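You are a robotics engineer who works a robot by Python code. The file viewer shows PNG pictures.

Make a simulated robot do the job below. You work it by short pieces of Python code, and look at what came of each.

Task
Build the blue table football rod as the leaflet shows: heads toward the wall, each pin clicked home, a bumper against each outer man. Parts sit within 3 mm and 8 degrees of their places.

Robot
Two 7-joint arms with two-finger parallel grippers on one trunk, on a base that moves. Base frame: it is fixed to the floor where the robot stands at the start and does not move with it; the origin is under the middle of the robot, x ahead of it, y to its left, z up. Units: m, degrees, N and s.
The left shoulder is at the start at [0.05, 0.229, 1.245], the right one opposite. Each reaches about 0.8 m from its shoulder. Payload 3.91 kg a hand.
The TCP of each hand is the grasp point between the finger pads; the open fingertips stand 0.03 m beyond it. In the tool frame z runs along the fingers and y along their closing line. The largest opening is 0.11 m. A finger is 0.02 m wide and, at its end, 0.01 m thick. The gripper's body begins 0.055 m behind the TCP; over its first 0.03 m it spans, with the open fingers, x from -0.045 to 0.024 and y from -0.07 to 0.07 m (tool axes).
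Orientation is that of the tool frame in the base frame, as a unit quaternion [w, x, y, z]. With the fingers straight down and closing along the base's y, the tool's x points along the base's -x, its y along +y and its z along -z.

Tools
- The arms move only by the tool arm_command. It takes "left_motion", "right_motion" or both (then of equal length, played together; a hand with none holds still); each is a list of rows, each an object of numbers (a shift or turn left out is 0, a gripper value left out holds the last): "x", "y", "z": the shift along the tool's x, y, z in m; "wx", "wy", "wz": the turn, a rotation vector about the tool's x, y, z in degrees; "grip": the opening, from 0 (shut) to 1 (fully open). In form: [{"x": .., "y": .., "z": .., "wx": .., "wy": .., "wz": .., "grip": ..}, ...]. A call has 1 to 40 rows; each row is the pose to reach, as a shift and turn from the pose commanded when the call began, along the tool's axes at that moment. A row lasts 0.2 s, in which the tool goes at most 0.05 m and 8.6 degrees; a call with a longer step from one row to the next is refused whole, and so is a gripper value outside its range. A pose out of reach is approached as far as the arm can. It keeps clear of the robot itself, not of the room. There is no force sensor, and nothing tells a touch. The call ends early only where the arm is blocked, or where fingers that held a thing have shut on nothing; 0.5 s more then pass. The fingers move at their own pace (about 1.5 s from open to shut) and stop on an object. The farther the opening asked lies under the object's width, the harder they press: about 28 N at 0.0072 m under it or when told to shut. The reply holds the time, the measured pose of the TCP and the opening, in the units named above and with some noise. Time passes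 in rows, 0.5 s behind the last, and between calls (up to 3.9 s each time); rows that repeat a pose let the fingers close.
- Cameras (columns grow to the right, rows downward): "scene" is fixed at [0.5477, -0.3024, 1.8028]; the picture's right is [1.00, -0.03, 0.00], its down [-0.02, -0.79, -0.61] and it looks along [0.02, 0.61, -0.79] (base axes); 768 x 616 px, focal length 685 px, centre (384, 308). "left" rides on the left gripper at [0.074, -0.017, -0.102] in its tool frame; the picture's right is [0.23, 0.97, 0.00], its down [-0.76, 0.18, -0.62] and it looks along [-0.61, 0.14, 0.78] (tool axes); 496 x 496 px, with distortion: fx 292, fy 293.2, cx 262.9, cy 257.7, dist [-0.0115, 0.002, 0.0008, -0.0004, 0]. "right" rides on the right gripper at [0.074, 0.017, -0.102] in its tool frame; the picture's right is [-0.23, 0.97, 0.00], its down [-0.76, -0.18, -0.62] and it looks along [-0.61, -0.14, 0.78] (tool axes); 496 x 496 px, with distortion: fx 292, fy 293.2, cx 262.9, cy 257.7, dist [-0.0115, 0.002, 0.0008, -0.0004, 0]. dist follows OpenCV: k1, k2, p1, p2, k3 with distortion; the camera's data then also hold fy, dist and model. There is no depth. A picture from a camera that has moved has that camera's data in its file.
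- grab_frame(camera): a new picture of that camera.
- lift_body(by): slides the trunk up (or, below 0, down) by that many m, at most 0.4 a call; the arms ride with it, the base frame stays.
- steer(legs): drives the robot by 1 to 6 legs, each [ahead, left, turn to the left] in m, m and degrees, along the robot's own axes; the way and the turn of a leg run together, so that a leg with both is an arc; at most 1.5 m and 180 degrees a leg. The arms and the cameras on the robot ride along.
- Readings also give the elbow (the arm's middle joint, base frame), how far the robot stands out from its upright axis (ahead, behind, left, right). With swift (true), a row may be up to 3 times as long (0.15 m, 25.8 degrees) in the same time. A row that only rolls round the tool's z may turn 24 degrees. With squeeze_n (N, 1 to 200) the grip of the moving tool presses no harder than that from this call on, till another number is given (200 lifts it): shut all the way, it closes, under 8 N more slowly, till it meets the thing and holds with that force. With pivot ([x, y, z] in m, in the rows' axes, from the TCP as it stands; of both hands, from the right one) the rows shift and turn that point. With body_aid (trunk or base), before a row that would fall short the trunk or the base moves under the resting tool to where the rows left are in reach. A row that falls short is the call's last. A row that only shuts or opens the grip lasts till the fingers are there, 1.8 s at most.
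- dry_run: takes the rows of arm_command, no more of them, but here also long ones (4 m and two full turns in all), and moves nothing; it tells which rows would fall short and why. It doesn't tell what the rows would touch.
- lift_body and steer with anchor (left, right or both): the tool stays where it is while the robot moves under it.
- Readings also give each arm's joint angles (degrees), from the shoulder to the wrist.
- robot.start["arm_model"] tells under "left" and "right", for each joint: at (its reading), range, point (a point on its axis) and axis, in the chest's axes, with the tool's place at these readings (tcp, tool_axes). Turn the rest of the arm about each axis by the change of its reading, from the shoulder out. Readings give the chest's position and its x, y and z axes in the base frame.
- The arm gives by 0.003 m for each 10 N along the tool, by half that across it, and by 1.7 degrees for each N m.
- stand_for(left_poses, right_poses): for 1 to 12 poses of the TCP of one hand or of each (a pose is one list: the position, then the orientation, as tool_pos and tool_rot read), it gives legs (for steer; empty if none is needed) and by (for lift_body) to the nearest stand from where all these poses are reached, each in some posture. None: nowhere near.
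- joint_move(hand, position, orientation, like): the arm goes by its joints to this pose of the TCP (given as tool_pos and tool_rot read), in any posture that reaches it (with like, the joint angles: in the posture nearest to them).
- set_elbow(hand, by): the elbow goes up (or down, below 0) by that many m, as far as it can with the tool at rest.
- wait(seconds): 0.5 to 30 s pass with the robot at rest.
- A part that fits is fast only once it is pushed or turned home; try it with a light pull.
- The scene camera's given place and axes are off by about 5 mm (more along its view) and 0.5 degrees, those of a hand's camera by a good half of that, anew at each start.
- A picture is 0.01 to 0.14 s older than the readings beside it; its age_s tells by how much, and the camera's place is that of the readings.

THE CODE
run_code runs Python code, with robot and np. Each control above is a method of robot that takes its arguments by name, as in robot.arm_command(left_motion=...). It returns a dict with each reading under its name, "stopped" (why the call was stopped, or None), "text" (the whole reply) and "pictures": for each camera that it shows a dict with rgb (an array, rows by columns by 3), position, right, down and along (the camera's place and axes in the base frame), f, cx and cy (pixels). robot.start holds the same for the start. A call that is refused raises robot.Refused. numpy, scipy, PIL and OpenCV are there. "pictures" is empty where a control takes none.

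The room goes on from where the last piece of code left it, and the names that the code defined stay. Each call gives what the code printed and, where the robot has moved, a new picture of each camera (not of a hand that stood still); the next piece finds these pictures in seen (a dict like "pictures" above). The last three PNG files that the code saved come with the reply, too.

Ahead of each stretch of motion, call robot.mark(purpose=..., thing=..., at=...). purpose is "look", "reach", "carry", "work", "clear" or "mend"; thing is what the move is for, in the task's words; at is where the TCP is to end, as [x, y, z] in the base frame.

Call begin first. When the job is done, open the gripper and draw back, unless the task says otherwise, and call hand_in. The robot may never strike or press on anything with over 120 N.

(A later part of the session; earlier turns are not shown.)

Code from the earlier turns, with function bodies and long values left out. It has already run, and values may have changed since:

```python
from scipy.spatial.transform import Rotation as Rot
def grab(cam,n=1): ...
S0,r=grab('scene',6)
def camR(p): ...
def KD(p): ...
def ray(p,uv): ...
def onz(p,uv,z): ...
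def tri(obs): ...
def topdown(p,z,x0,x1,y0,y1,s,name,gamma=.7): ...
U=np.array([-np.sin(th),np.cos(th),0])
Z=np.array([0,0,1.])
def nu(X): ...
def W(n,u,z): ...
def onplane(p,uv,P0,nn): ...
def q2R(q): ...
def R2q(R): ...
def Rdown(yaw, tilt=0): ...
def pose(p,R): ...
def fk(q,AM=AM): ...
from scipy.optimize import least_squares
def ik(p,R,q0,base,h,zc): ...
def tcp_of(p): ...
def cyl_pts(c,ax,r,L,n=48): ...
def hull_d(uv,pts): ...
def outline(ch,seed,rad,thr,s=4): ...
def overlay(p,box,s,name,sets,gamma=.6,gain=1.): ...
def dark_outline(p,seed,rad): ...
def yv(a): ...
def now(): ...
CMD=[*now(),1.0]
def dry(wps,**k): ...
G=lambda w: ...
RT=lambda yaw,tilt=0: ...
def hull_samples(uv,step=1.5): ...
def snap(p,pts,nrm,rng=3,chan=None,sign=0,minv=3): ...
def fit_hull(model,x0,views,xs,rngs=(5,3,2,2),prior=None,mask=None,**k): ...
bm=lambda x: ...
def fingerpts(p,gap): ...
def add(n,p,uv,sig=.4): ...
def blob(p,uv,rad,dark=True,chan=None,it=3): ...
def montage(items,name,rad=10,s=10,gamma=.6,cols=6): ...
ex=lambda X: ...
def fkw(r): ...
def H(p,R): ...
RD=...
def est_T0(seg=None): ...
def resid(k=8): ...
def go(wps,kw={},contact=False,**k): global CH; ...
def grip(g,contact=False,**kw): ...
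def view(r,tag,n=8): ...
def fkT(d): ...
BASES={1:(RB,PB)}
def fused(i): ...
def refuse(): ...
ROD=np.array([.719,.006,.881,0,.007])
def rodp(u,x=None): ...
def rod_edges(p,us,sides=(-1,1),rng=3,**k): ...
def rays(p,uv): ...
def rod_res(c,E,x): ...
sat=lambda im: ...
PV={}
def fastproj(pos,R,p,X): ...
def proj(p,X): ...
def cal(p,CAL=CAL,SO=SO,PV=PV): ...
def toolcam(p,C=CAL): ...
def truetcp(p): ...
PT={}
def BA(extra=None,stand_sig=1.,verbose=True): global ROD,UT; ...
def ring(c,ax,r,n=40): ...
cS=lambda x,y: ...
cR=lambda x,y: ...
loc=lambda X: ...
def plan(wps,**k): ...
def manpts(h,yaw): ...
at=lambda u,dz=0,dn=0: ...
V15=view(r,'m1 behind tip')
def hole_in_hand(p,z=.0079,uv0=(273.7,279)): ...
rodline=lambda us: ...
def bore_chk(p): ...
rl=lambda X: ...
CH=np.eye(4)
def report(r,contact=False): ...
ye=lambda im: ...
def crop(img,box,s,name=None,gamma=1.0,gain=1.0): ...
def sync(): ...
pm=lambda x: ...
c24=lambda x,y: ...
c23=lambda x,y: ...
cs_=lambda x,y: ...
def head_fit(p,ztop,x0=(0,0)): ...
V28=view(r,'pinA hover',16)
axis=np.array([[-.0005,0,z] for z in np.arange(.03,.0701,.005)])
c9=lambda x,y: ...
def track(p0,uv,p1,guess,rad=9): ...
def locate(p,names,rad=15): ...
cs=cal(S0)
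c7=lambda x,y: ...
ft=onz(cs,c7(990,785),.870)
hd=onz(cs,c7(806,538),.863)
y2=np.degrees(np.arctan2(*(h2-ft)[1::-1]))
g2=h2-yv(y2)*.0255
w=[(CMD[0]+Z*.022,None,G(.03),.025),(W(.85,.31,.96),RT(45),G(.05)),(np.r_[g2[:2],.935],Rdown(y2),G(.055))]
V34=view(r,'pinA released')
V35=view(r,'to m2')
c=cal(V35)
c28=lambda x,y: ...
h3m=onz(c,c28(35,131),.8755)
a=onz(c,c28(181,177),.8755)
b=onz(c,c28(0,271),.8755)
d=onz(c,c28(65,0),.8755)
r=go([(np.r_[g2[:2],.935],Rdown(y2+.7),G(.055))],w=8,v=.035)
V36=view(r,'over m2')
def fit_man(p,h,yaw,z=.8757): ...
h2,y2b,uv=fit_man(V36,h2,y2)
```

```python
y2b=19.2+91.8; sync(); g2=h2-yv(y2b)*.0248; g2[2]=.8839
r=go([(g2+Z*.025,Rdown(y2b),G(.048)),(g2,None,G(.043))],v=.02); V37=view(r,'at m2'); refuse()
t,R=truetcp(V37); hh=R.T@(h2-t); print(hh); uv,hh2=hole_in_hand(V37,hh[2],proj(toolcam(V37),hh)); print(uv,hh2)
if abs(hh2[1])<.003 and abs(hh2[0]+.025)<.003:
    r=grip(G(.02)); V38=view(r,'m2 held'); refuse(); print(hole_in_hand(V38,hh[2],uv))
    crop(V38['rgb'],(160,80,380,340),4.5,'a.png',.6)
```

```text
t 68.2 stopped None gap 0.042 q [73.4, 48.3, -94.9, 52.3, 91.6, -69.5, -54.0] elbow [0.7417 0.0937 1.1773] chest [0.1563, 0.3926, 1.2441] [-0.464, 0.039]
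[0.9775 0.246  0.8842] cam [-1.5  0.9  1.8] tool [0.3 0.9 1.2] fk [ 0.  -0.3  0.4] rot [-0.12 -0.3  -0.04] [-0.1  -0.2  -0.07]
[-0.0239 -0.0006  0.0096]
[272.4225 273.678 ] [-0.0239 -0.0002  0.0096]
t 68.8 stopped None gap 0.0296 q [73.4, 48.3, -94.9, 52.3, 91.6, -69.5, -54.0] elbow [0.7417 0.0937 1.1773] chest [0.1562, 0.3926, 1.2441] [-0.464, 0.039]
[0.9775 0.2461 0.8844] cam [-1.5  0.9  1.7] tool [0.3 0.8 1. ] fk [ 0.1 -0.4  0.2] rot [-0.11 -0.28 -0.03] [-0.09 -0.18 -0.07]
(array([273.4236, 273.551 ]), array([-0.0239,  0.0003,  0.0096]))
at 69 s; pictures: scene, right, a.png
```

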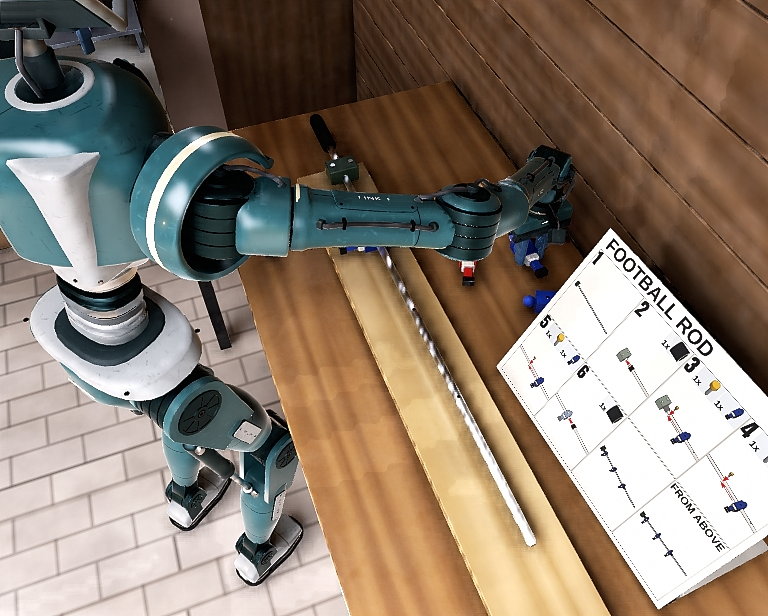

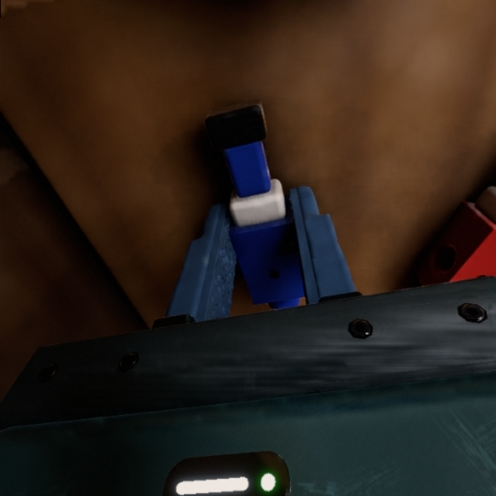

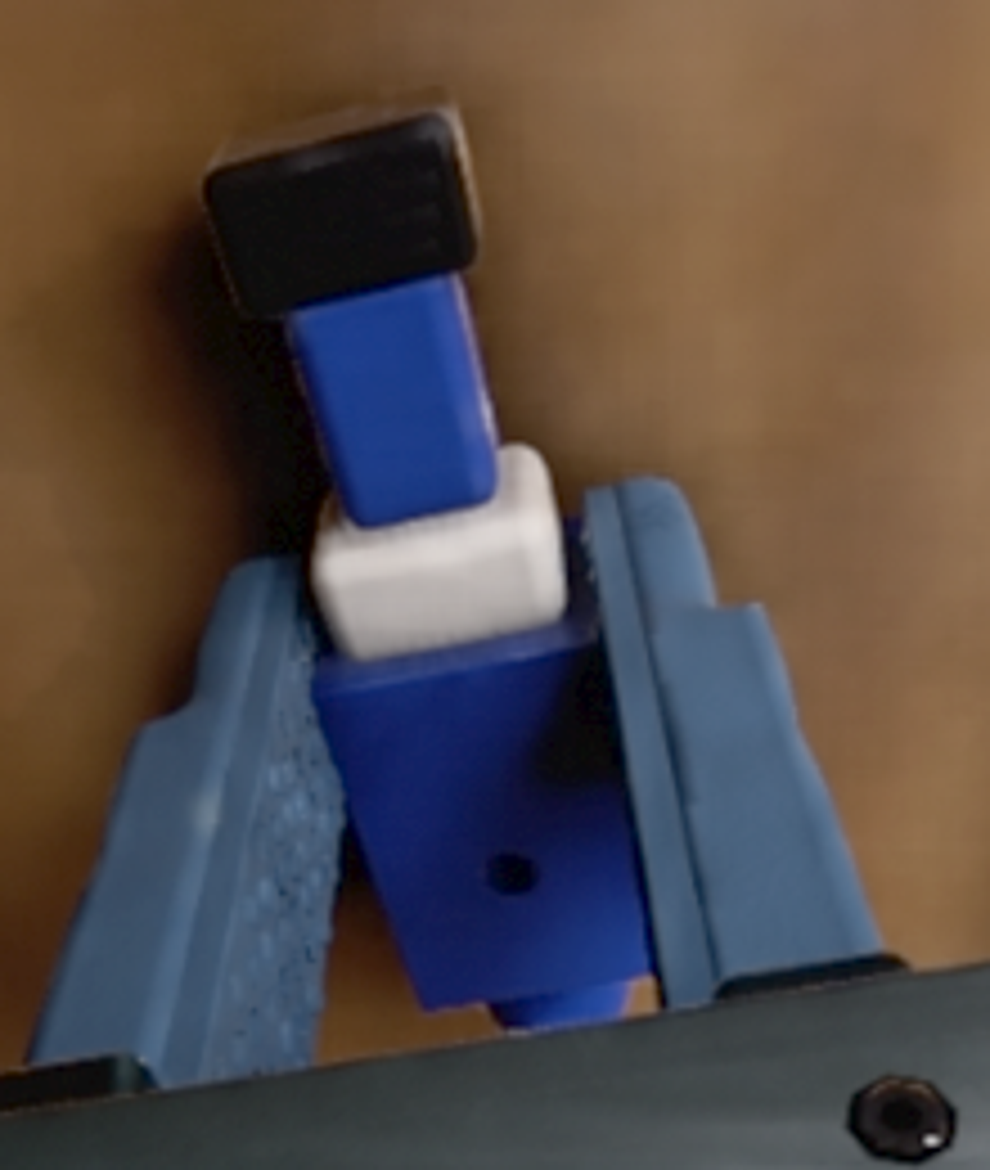

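```python
def inhand(p,guess=(0,0,0)):
    tc=toolcam(p); h0=hole_in_hand(V15,.0078)[1]; ob=[]
    for uv,dz in [((208,128),.008),((260,111),.008),((222,157),.008),((262,148),.008),((233,204),.003),((240,228),.001),((274.2,279.1),0),((254,308),0)]:
        X=onplane(tc,uv,Z*(.0078+dz),Z); q,sc=track(V15,uv,p,proj(tc,X+guess),8)
        if uv[0]==274.2: q,sc=blob(p,q,7),1
        if sc>.75: ob.append((X,q))
    s=least_squares(lambda d:np.concatenate([proj(tc,X+d/1000)-q for X,q in ob]),np.array(guess)*1000.,loss='soft_l1',f_scale=.4); print(len(ob),np.round(s.fun,1)); return h0+s.x/1000
BORE=np.array([-.0239,0,.0096+.0132]); YR=-np.degrees(ROD[1]); RM=RT(YR)
sync()
w=[(CMD[0]+W(-.005,0,.05),None,None,.03),(W(.76,.19,.95),RT(40)),(W(.695,.05,.95),RT(15)),(at(-.278,.036),RM),(at(-.272,.006),None,None,.02)]
dry(w+[(at(-.26),),(at(.19),)],v=.1,w=20)
robot.mark(purpose='carry',thing='blue man',at=list(at(-.26)))
r=go(w,v=.045,w=8.3); V39=view(r,'m2 behind tip'); refuse()
print(inhand(V39,(.0023,0,.0018)))
E=rod_edges(V39,np.linspace(-.228,-.17,12),rng=5,chan=sat,sign=1); print(np.round(rod_res(cal(V39),E,ROD),1))
overlay(V39,(160,80,496,340),4,'a.png',[([e[0] for e in E],'red')],gamma=.6)
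```

```text
17 every row is in reach
t 73.8 stopped None gap 0.0295 q [87.2, 125.2, -118.7, 73.4, 101.2, -60.8, -21.1] elbow [ 0.4526 -0.1553  1.2417] chest [0.1563, 0.3926, 1.2442] [-0.464, 0.039]
[ 0.6912 -0.2712  0.911 ] cam [-0.9 -0.1 -0.4] tool [-0.5  0.3 -1.1] fk [ 0.8 -0.8 -1.1] rot [-0.41  0.05 -0.05] [-0.34 -0.05 -0.02]
8 [-0.5  0.3  0.2 -0.8  0.   0.9  0.1  0.2  0.  -0.1 -0.2 -0.8  1.7  1.3 -0.1 -1.5]
[-0.0237  0.0006  0.0083]
[ 0.   0.1  0.   0.2  0.2  0.   0.2  0.4  0.3  0.3  0.4  0.3  0.5 -4.6  0.5 -4.4 -4.4  0.3  0.2 -3.1  0.2  0.3 -2.1 -3.3]
at 74 s; pictures: scene, right, a.png
```

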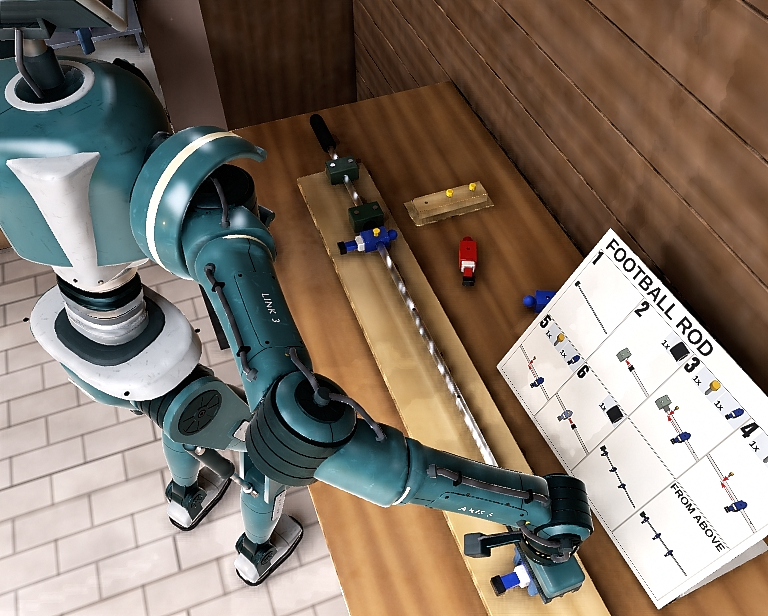

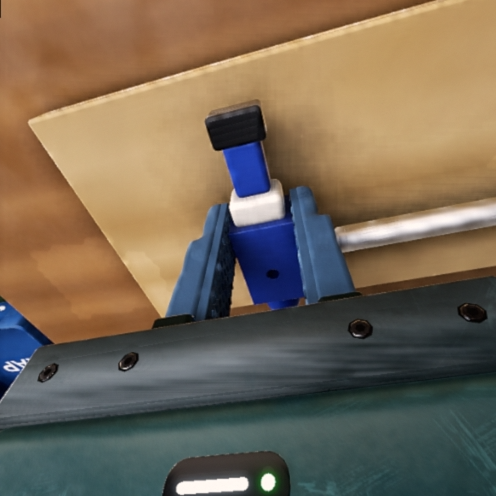

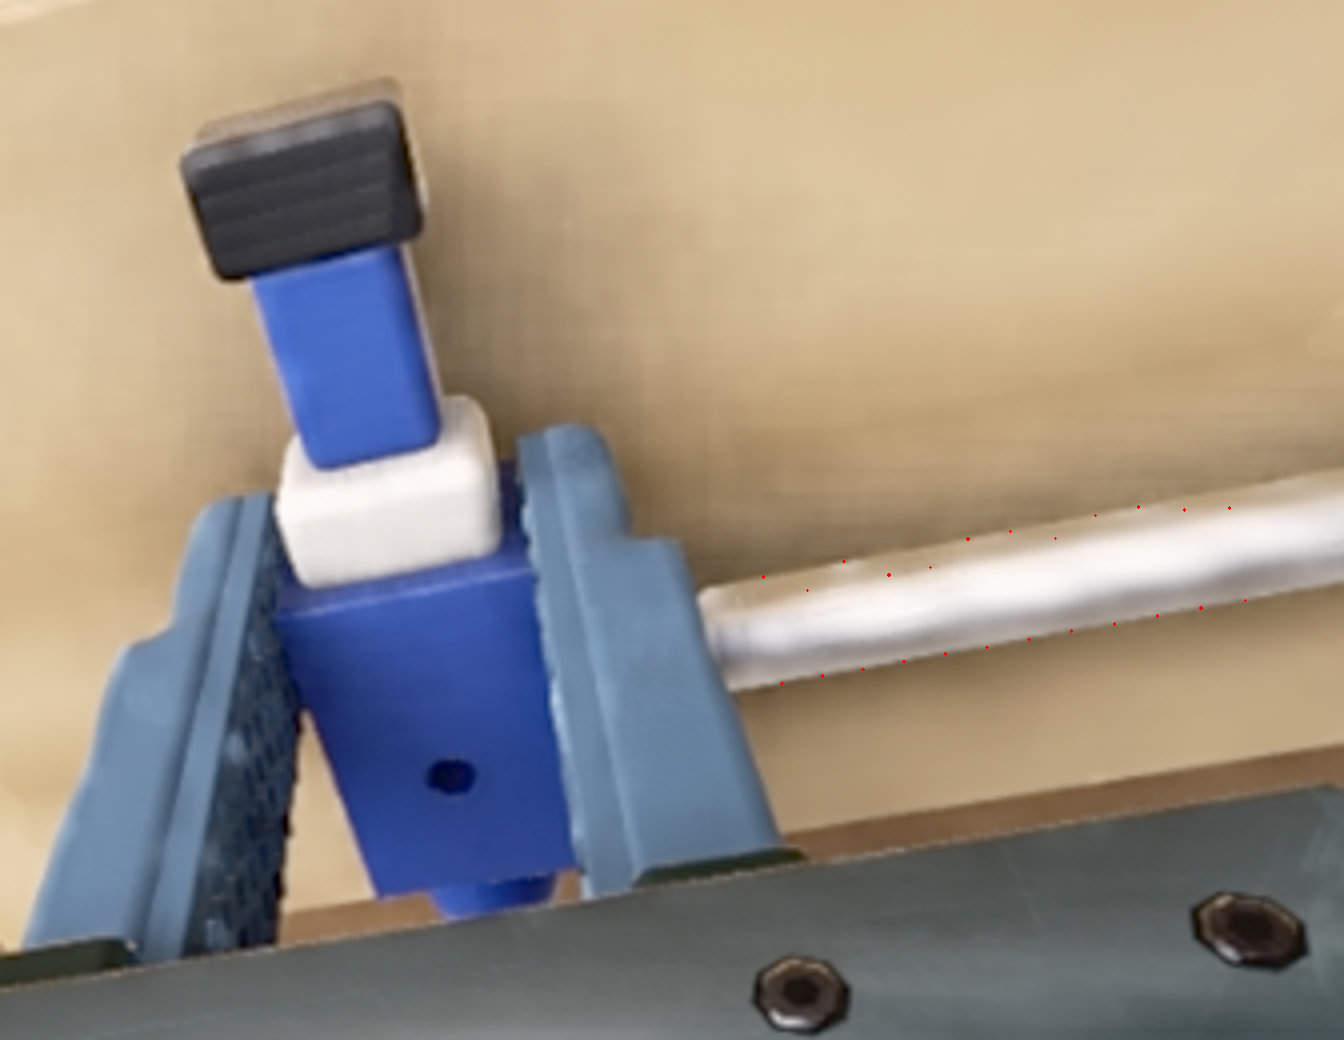

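```python
BORE=np.array([-.0236,0,.0090+.0132]); sync()
robot.mark(purpose='work',thing='blue man',at=list(at(.19)))
r=go([(at(-.262,.0006),),(at(-.238,.0005),)],v=.006,contact=True)
V40=view(r,'m2 on tip'); refuse(); E=bore_chk(V40)
crop(V40['rgb'],(160,80,496,340),4,'a.png',.6)
```

```text
t 75.5 stopped None gap 0.0295 q [84.8, 126.2, -118.6, 81.9, 98.4, -57.9, -13.3] elbow [ 0.4465 -0.1535  1.2495] chest [0.1569, 0.3924, 1.2433] [-0.464, 0.039]
[ 0.692  -0.2373  0.9047] cam [ 0.2 -1.3 -1.2] tool [-0.4  0.3 -0.9] fk [ 0.5 -0.7 -1.2] rot [-0.4  -0.13 -0.07] [-0.36 -0.16 -0.02]
bore - rod [-0.1815  0.     -0.3107] u -0.2383919281286598 rod px 0.22552928576836295 hole (array([272.4242, 273.789 ]), array([-0.0227,  0.    ,  0.0082]))
at 76 s; pictures: scene, right, a.png
```

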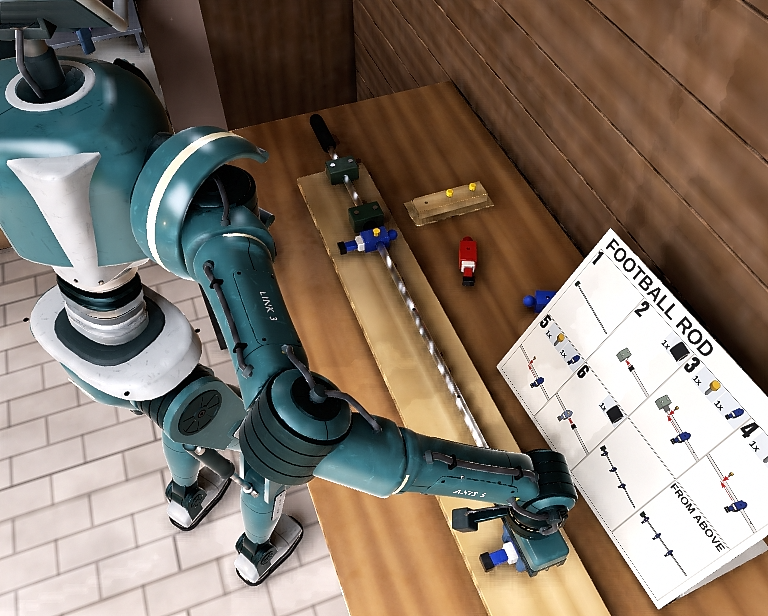

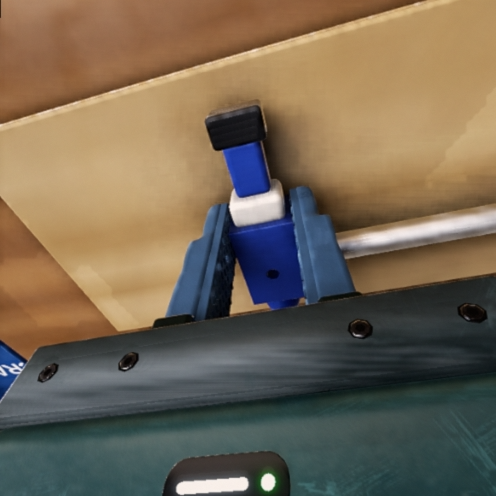

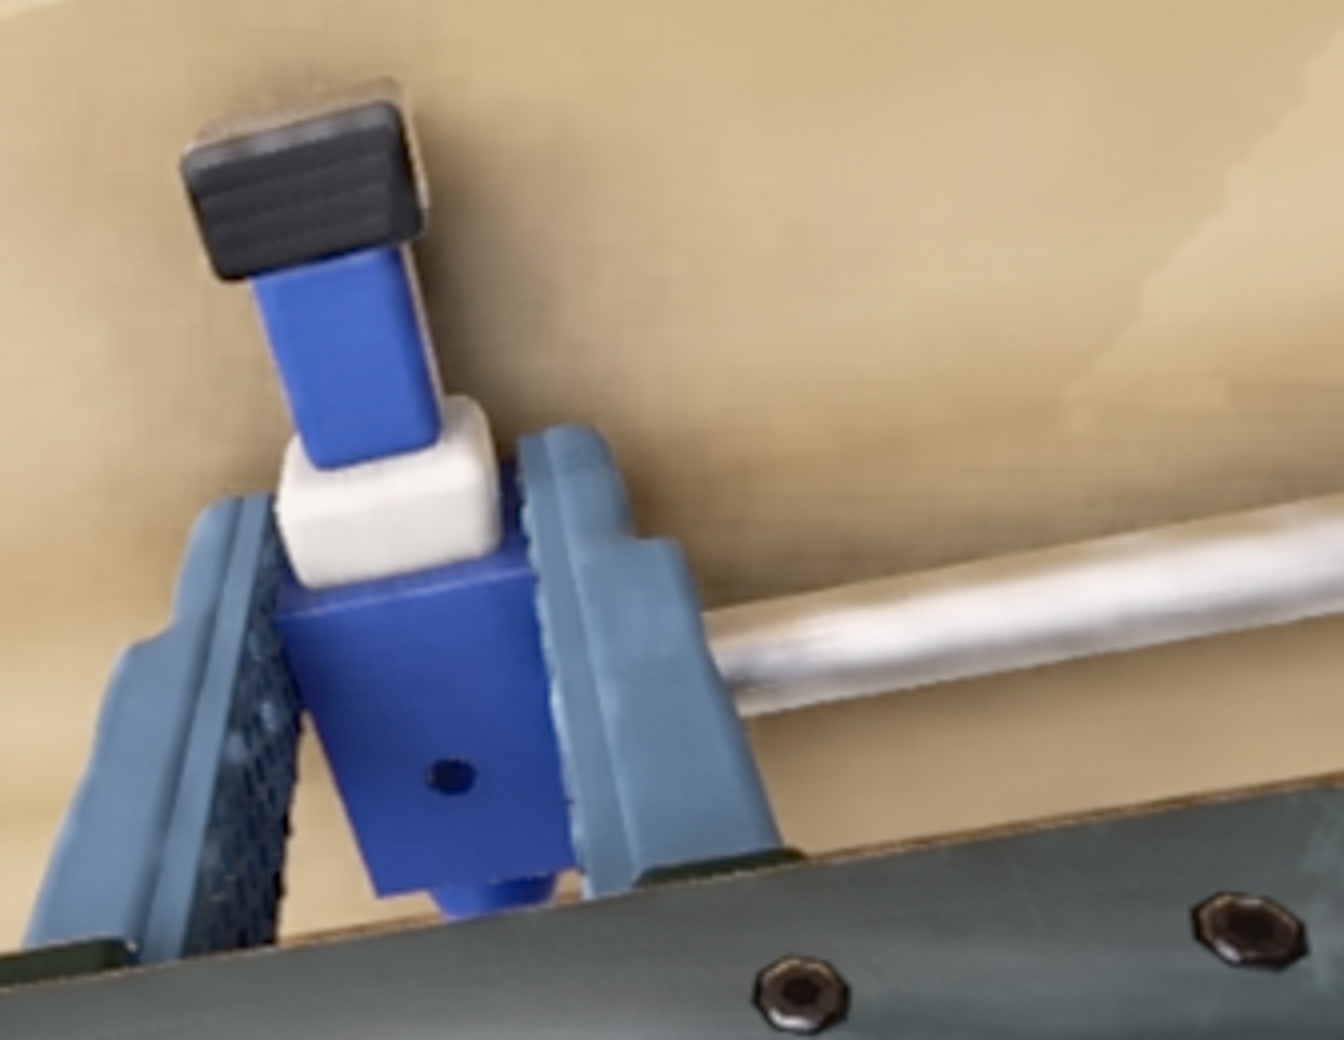

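```python
sync()
r=go([(at(-.21,.0005),None,None,.012),(at(.135,.0003),)],v=.026,contact=True)
V41=view(r,'m2 near h2'); refuse(); E=bore_chk(V41)
montage([(n,V41,proj(cal(V41),PT[n])) for n in ('h2','h3')]+[('m',V41,(272.3,273.7))],'a.png',rad=15,s=12,gamma=.6)
```

```text
t 79.3 stopped None gap 0.0295 q [78.7, 95.9, -114.5, 130.1, 65.8, -62.6, 74.0] elbow [ 0.6047 -0.111   1.2388] chest [0.1566, 0.3929, 1.2431] [-0.464, 0.039]
[0.6955 0.1357 0.904 ] cam [ 0.2 -0.1  0.3] tool [ 0.5 -0.5 -0.5] fk [ 2.  -1.1 -1.1] rot [-0.19 -0.25 -0.12] [-0.02 -0.22 -0.13]
bore - rod [ 0.748 -0.     0.19 ] u 0.1346685449776819 rod px -0.012775964472110822 hole (array([271.8474, 273.8688]), array([-0.0227, -0.0003,  0.0082]))
at 79 s; pictures: scene, right, a.png
```

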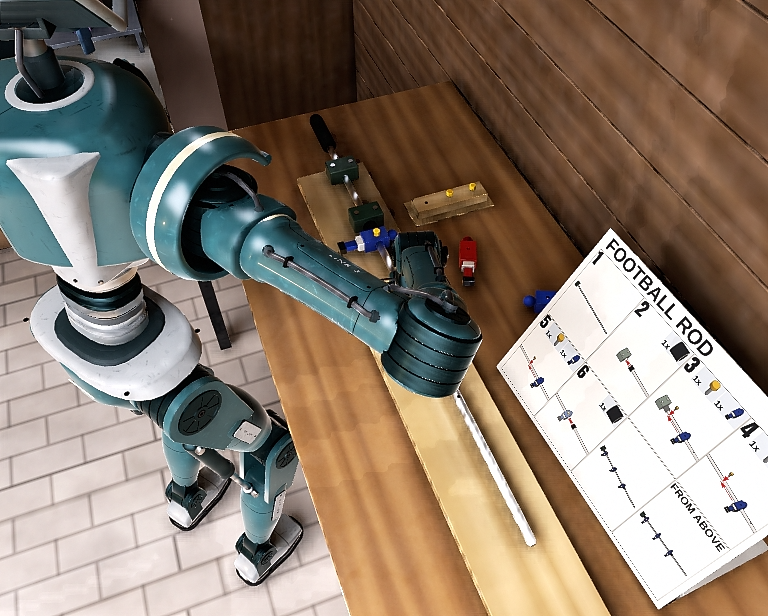

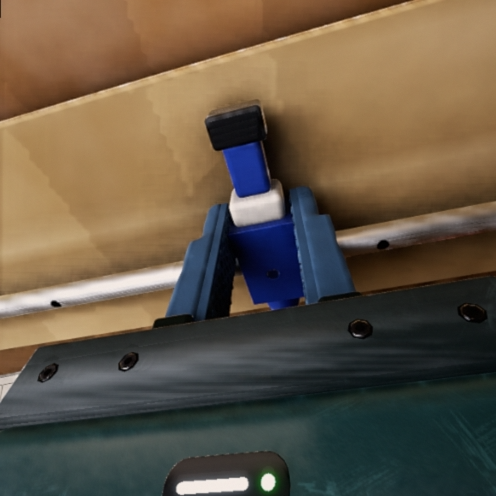

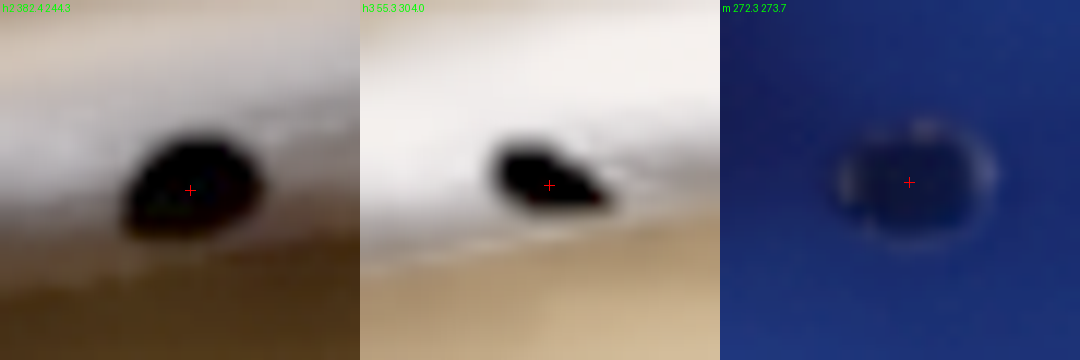

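```python
add('h2',V41,(382.5,244.2),.3); add('h3',V41,(55.5,303.7),.5); BA(ex,verbose=False,stand_sig=1.5)
t,R=truetcp(V41); HOLE=BORE-Z*.007; d=(PT['h2']-t-R@HOLE)@U; print('to go',d,nu(PT['h2']),nu(PT['h3']),nu(PV['m2 near h2'][:3]))
sync(); u0=(CMD[0]+RM@BORE)@U
r=go([(at(u0+d-.008,.0002),),(at(u0+d,.0002),None,None,.005)],v=.02,contact=True)
V42=view(r,'m2 placed',16); refuse(); t,R=truetcp(V42); print('man - hole',nu(t+R@HOLE-PT['h2'])*1000)
a,b=[RD[i]['fk'] for i in(-2,-1)]; print('fk moved',((b@np.r_[HOLE,1])-(a@np.r_[HOLE,1]))[:3]@U)
crop(V42['rgb'],(240,240,310,310),12,'a.png',.6,1.5)
```

```text
cost 197.76617785700276 [ 0.5981 -0.4547  1.8826 -0.1351 -0.011  -0.013 ] [ 0.8671  9.6911 30.1478] {0: array([0., 0., 0.]), 1: array([ 0.1998, -0.3486, -0.0221]), 2: array([ 0.7549, -0.3517,  0.0608])}
sd right [0.2672 0.5191 0.7594 0.1006 0.0841 0.0463] tool-frame shift [-0.9337  0.3984  1.7544]
rod [ 718.4362    8.392   881.6286   -1.172     7.0686 -239.4868] [0.8896 1.4036 0.8258 0.8239 0.0352 1.0057]
to go 0.055597641587863886 [0.7198 0.1902 0.8883] [0.7185 0.0053 0.8887] [-0.0166 -0.101   0.05  ]
t 80.6 stopped None gap 0.0295 q [78.4, 84.6, -112.8, 130.0, 65.1, -65.2, 85.3] elbow [ 0.6539 -0.0757  1.2269] chest [0.1567, 0.3928, 1.2431] [-0.464, 0.039]
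[0.696  0.1913 0.9038] cam [ 0.1 -1.1  0.2] tool [ 0.3 -0.7 -0.2] fk [ 0.7 -1.4 -1. ] rot [-0.11 -0.26 -0.14] [-0.15 -0.32 -0.13]
man - hole [ 0.3347 -0.3935  0.4153]
fk moved 0.055264198393682136
at 81 s; pictures: scene, right, a.png
```

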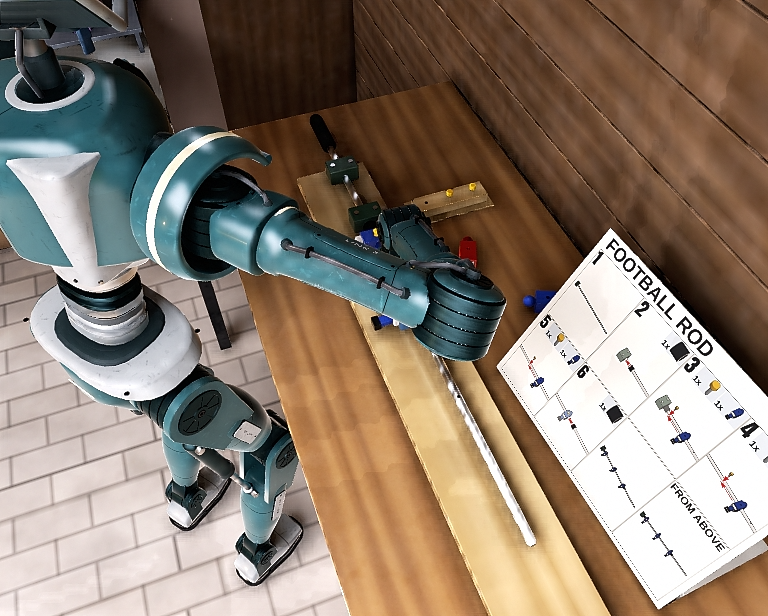

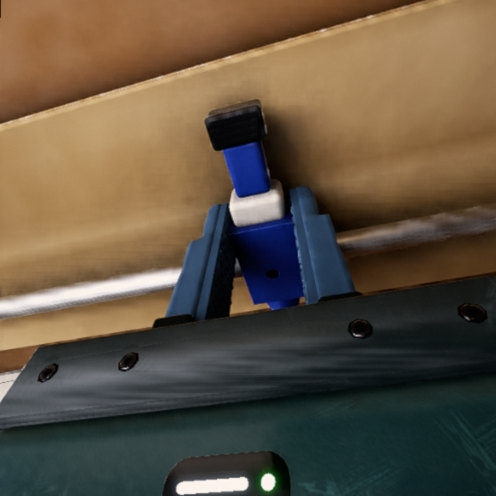

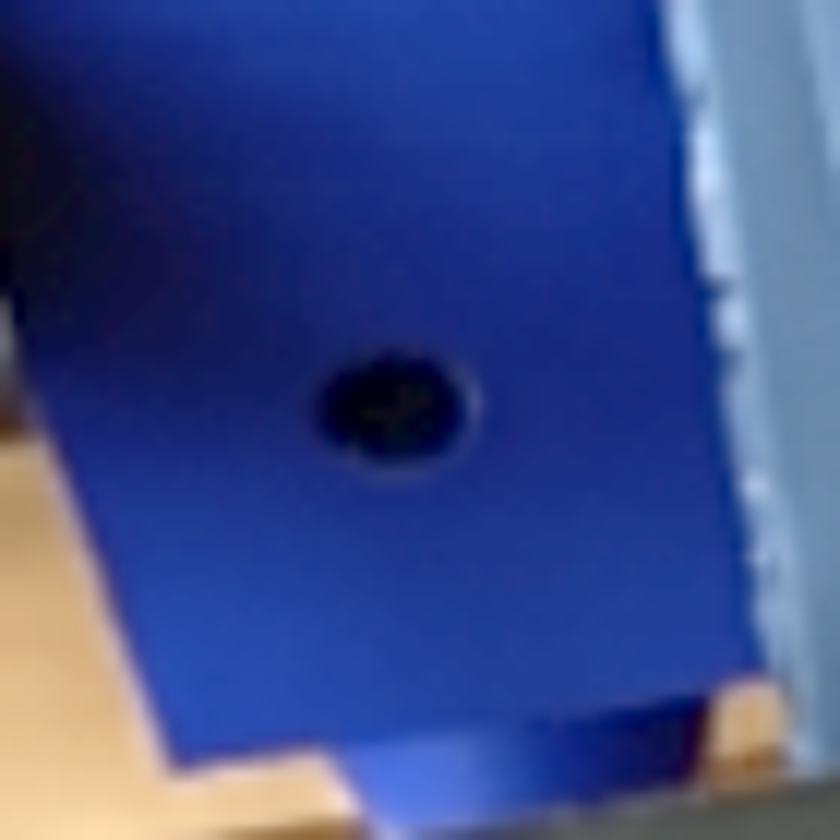

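```python
robot.mark(purpose='clear',thing='blue man',at=list(at(.19,.04)))
r=grip(G(.042),contact=True); V43=view(r,'m2 released'); refuse()
uv=blob(V43,(272.3,273.7),7); print(uv,nu(onz(cal(V43),uv,.8944)-PT['h2'])*1000); add('M2',V43,uv,.4)
sync(); print(nu(PT['pB']))
gp=np.r_[PT['pB'][:2],.9116]
robot.mark(purpose='reach',thing='pin',at=list(gp))
r=go([(CMD[0]+Z*.035,None,None,.025),(CMD[0]+W(.03,.03,.055),None,G(.04)),(gp+W(-.008,-.01,.035),None,G(.028)),(gp+Z*.018,RM,G(.026),.02),(gp,None,G(.022),.009)],v=.045)
V44=view(r,'at pinB'); refuse()
t,R=truetcp(V44); zt=R.T@(PT['pB']-t); xp,E1,res=head_fit(V44,zt[2],zt[:2]); print(zt,xp,res)
overlay(V44,(190,110,340,300),6,'a.png',[(E1,'red'),(proj(toolcam(V44),pm(xp)),'blue')],gamma=.6,gain=1.3)
```

```text
t 81.2 stopped None gap 0.0424 q [78.4, 84.6, -112.8, 130.0, 65.1, -65.2, 85.3] elbow [ 0.6539 -0.0757  1.2269] chest [0.1565, 0.3928, 1.2431] [-0.464, 0.039]
[0.696  0.1913 0.9038] cam [-0.2 -1.1  0.1] tool [-0.  -0.6 -0.2] fk [ 0.7 -1.4 -1. ] rot [-0.09 -0.24 -0.11] [-0.04 -0.34 -0.13]
[271.9572 274.096 ] [ 0.4714 -0.7867  6.1455]
[0.9    0.4391 0.888 ]
t 84.1 stopped None gap 0.0233 q [80.7, 28.7, -102.7, 56.3, 92.8, -71.3, 62.2] elbow [0.7455 0.1989 1.1982] chest [0.1557, 0.3927, 1.2477] [-0.464, 0.039]
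[0.8998 0.4394 0.9117] cam [-0.5  0.8  0.7] tool [0.8 1.  1.1] fk [ 1.5 -0.8 -3.7] rot [-0.07  0.23 -0.15] [-0.09  0.12 -0.24]
[ 0.0003 -0.0006  0.0229] [0.0017 0.0005 0.0259 0.0065 0.006 ] 0.2109898246845887
at 84 s; pictures: scene, right, a.png
```

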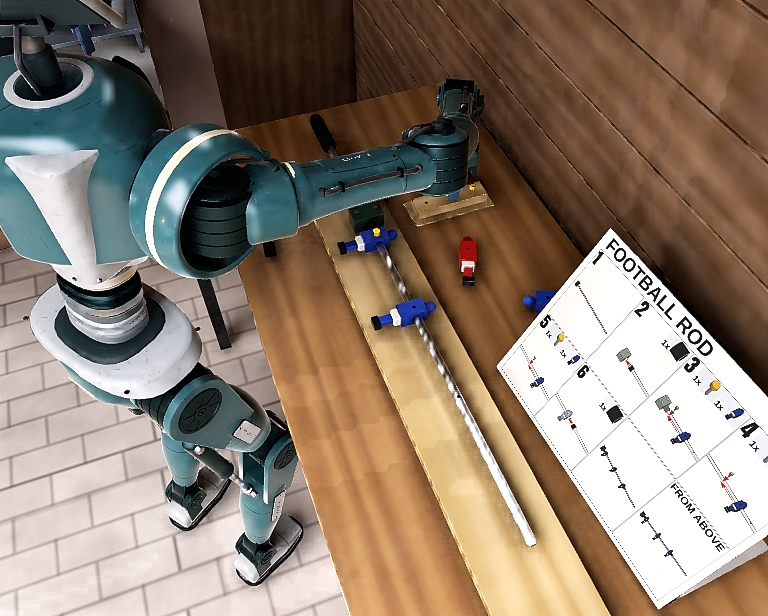

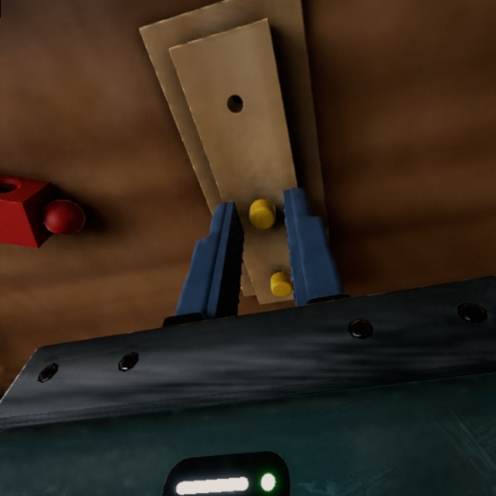

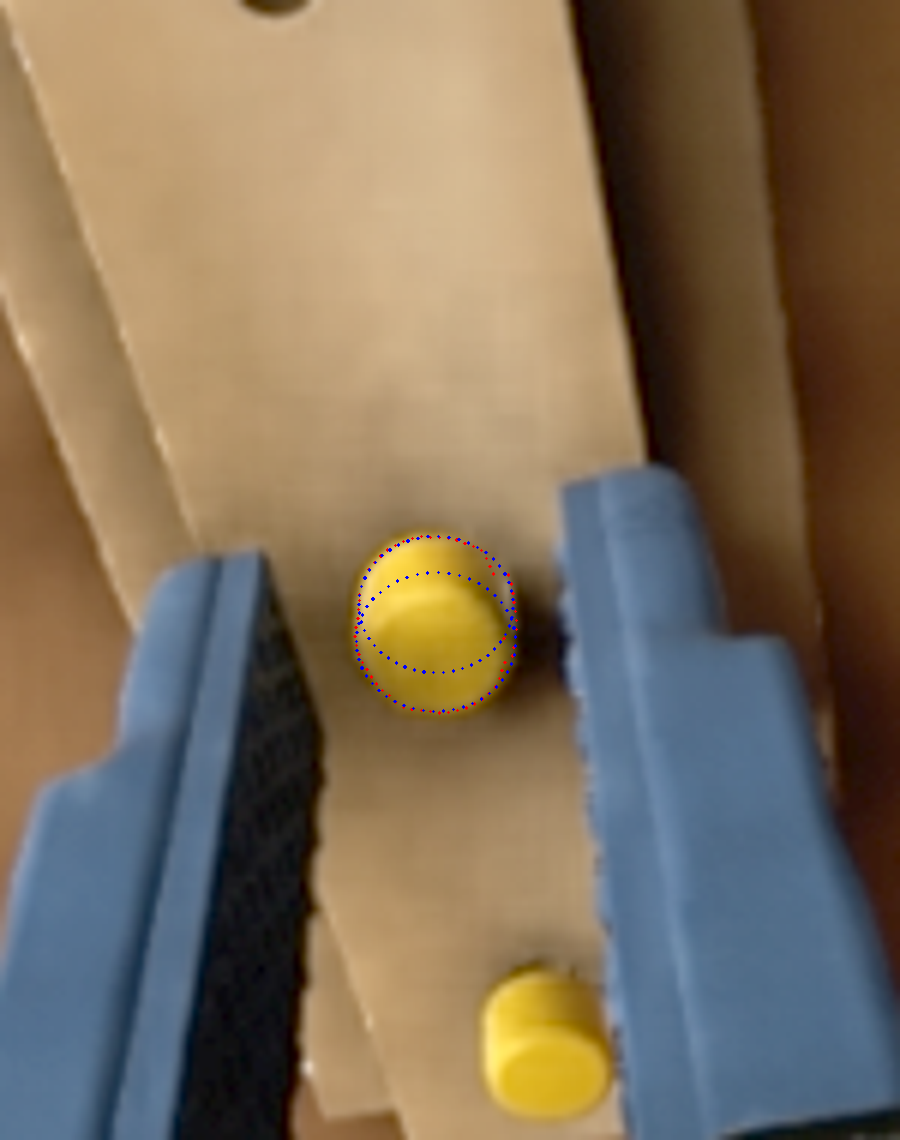

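```python
def fkT(d):
    a,b,_=fk(d['q']); RBs,PBs=BASES[d.get('stand',1)]; PBs=PBs.copy()
    if d.get('stand',1)==2: PBs[2]=d['r']['chest position'][2]
    return H(RBs@a+PBs,RBs@b)
for d in RD: d.pop('fk',None)
r=grip(0.0); V45=view(r,'pinB held'); refuse()
sync(); M2=np.r_[(PT['h2']+W(.0001,-.0005,0))[:2],.8943]
robot.mark(purpose='carry',thing='pin',at=list(M2+Z*.066))
r=go([(CMD[0]+Z*.03,None,None,.015),(CMD[0]+W(-.02,-.025,.06),),(M2+W(.012,.015,.078),),(M2+W(.001,0,.068),RM,None,.015)],v=.045); V46=view(r,'pinB hover',16); refuse()
t,R=truetcp(V46); print('hole in tool',R.T@(M2-t))
overlay(V46,(235,160,290,240),13,'a.png',[(proj(toolcam(V46),axis),'red'),(proj(cal(V46),ring(M2,Z,.003,16)),'lime')],gamma=.7,gain=1.6)
overlay(V28,(235,160,290,240),13,'b.png',[(proj(toolcam(V46),axis),'red')],gamma=.7,gain=1.6)
montage([('h3',V46,proj(cal(V46),PT['h3'])),('h2',V28,proj(cal(V28),PT['h2']))],'c.png',rad=12,s=14)
```

```text
t 84.9 stopped None gap 0.011 q [80.7, 28.9, -102.7, 56.7, 92.7, -71.2, 62.4] elbow [0.7477 0.1967 1.1956] chest [0.1557, 0.3926, 1.2477] [-0.464, 0.039]
[0.8999 0.4394 0.9117] cam [0.1 0.  0.4] tool [ 0.2 -0.1  0.3] fk [ 0.8 -1.1 -3.9] rot [-0.08  0.15 -0.03] [ 0.02  0.09 -0.12]
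t 87.7 stopped None gap 0.011 q [88.0, 88.1, -108.8, 130.1, 76.4, -74.4, 77.9] elbow [ 0.6379 -0.0838  1.2376] chest [0.1555, 0.3926, 1.2445] [-0.464, 0.039]
[0.7204 0.1902 0.9623] cam [ 0.5 -0.1 -0. ] tool [0.2 0.6 0.4] fk [ 0.6 -0.6 -2.2] rot [-0.09  0.1  -0.15] [ 0.02  0.11 -0.24]
hole in tool [ 0.0009 -0.0003  0.0679]
at 88 s; pictures: scene, right, a.png, b.png, c.png
```

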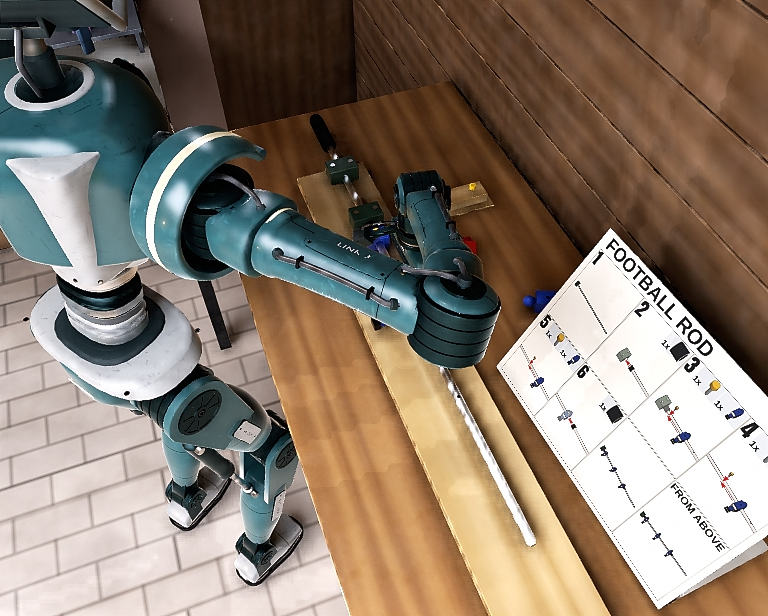

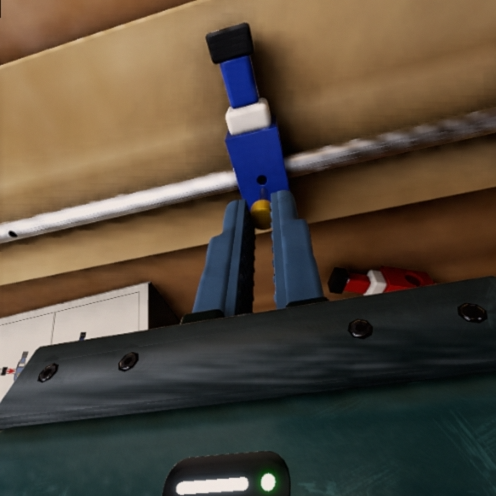

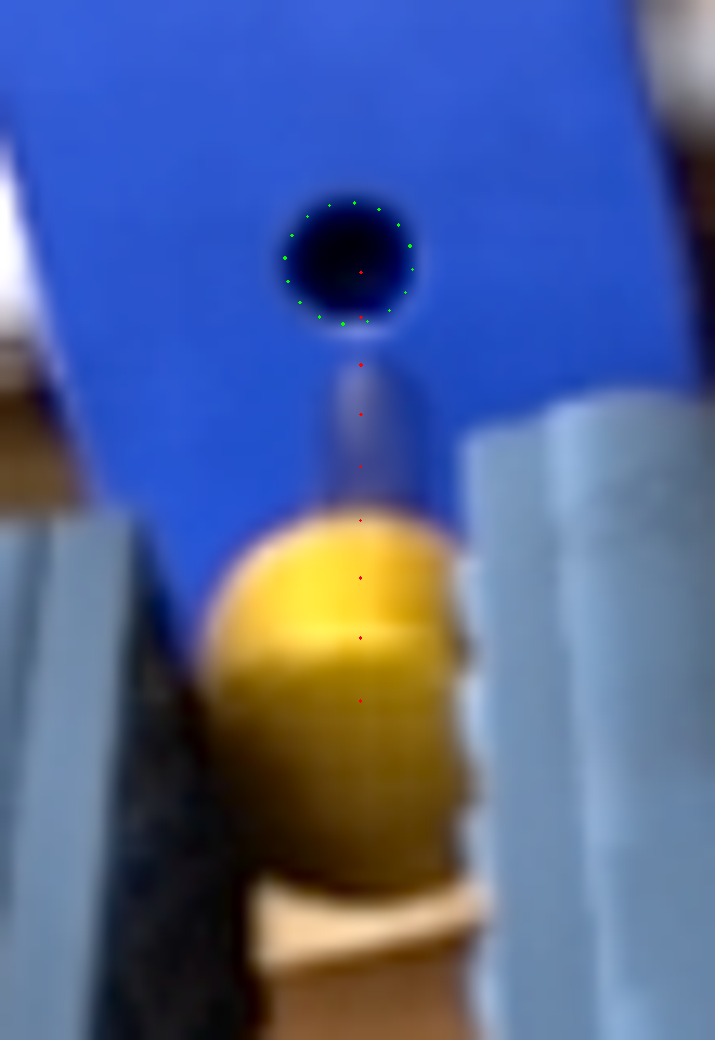

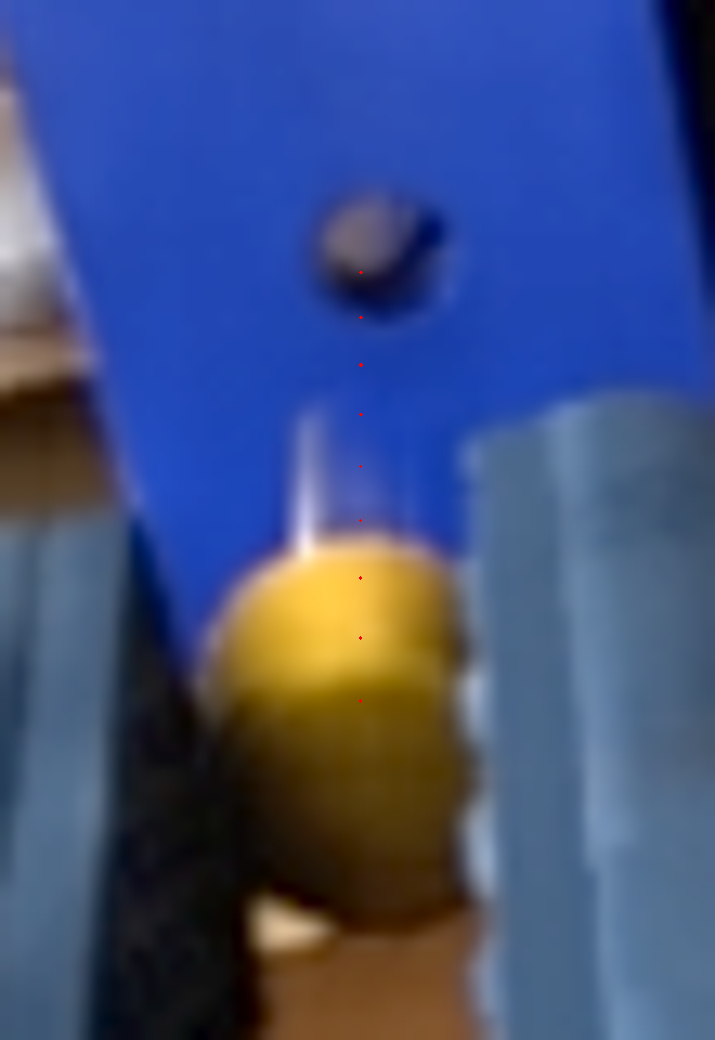

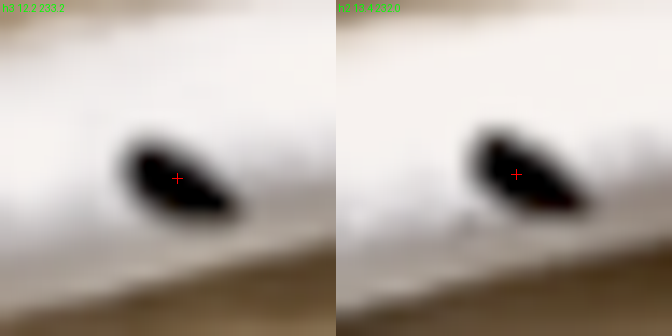

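```python
robot.mark(purpose='work',thing='pin',at=list(M2+Z*.032))
r=go([(CMD[0]+W(-.0002,-.0005,-.0085),)],v=.005); V47=view(r,'pinB low',16); refuse()
t,R=truetcp(V47); print('hole in tool',R.T@(M2-t))
overlay(V47,(235,160,290,240),13,'a.png',[(proj(toolcam(V46),axis+[.0017,.0004,0]),'red'),(proj(cal(V47),ring(M2,Z,.003,16)),'lime')],gamma=.7,gain=1.6)
```

```text
t 88.6 stopped None gap 0.011 q [87.0, 87.9, -109.4, 129.5, 75.3, -72.9, 78.0] elbow [ 0.6393 -0.0848  1.2351] chest [0.1554, 0.3926, 1.2445] [-0.464, 0.039]
[0.7202 0.1897 0.9538] cam [ 0.5 -0.4 -0.1] tool [ 0.3 -1.1 -1.5] fk [ 1.8 -1.2 -1.3] rot [-0.09  0.14 -0.1 ] [ 0.02  0.1  -0.23]
hole in tool [0.0013 0.0011 0.0592]
at 89 s; pictures: scene, right, a.png
```

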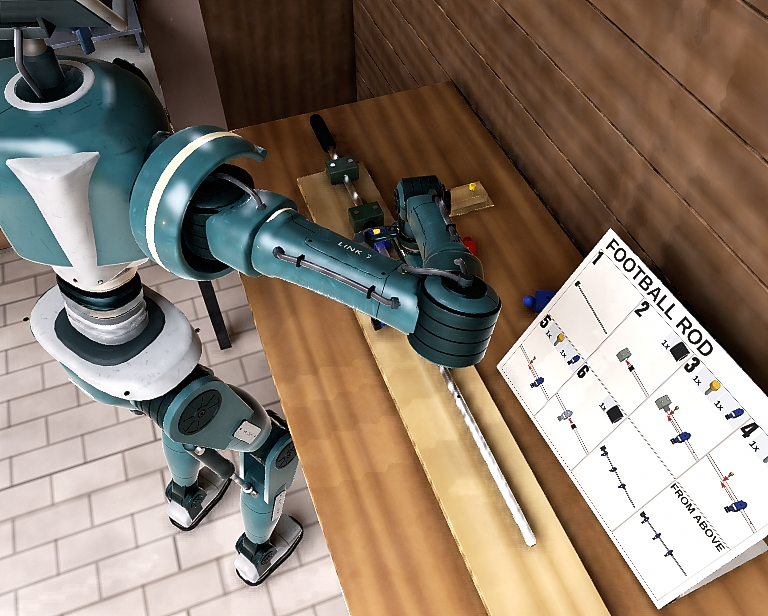

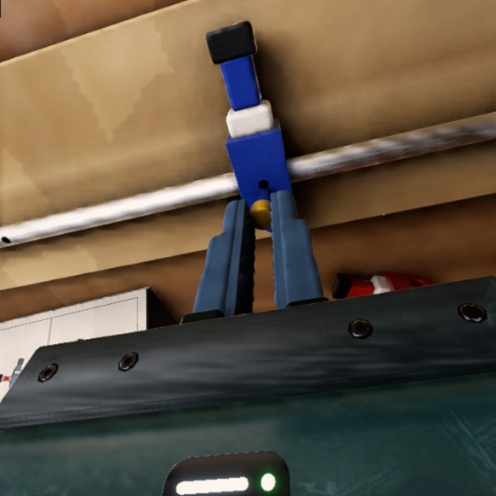

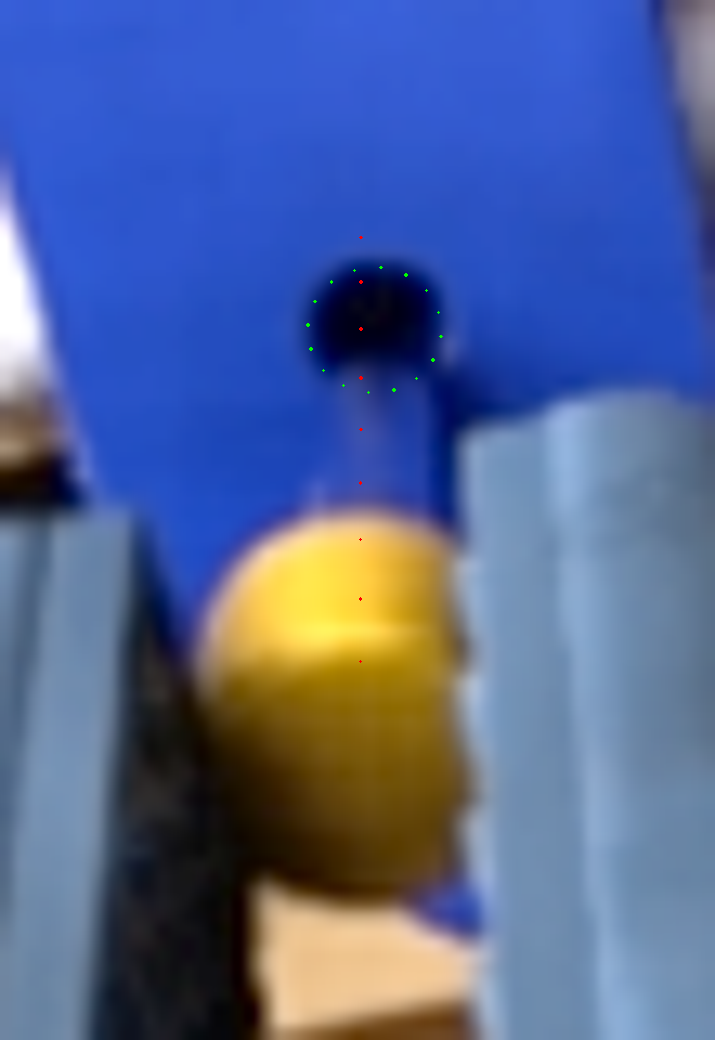

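```python
def defl():
    p,_=fused(len(RD)-1); return (p-(est_T0()@CH)[:3,3])[2]*1000
r=go([(CMD[0]+W(-.0001,.0001,-.009),)],v=.003,contact=True); V48=view(r,'pinB in1',10); refuse(); d1=defl(); s1=track(V47,(262,222),V48,(262,222),9); print('defl',d1,s1)
crop(V48['rgb'],(200,110,330,260),6,'a.png',.7,1.5)
if d1<1.8 and abs(s1[0][1]-222)<1.2:
    r=go([(CMD[0]+W(0,.0004,-.001),),(CMD[0]+W(0,.0005,-.009),)],v=.003,contact=True); V49=view(r,'pinB in2',10); refuse(); print('defl',defl(),track(V47,(262,222),V49,(262,222),9))
    t,R=truetcp(V49); print('hole in tool',R.T@(M2-t)); crop(V49['rgb'],(200,110,330,260),6,'b.png',.7,1.5)
```

```text
t 89.7 stopped None gap 0.0111 q [86.5, 87.6, -109.4, 129.5, 74.5, -72.5, 78.3] elbow [ 0.6434 -0.0842  1.234 ] chest [0.1552, 0.3928, 1.2442] [-0.464, 0.039]
[0.7201 0.1898 0.9448] cam [-0.7  1.2  8.1] tool [1.1 1.8 7.4] fk [ 2.3 -0.4  5.5] rot [ 0.02 -0.42  0.05] [ 0.06 -0.37 -0.01]
defl 7.356620256304569 (array([261.8182, 222.3636]), np.float32(0.9742465))
at 90 s; pictures: scene, a.png
```

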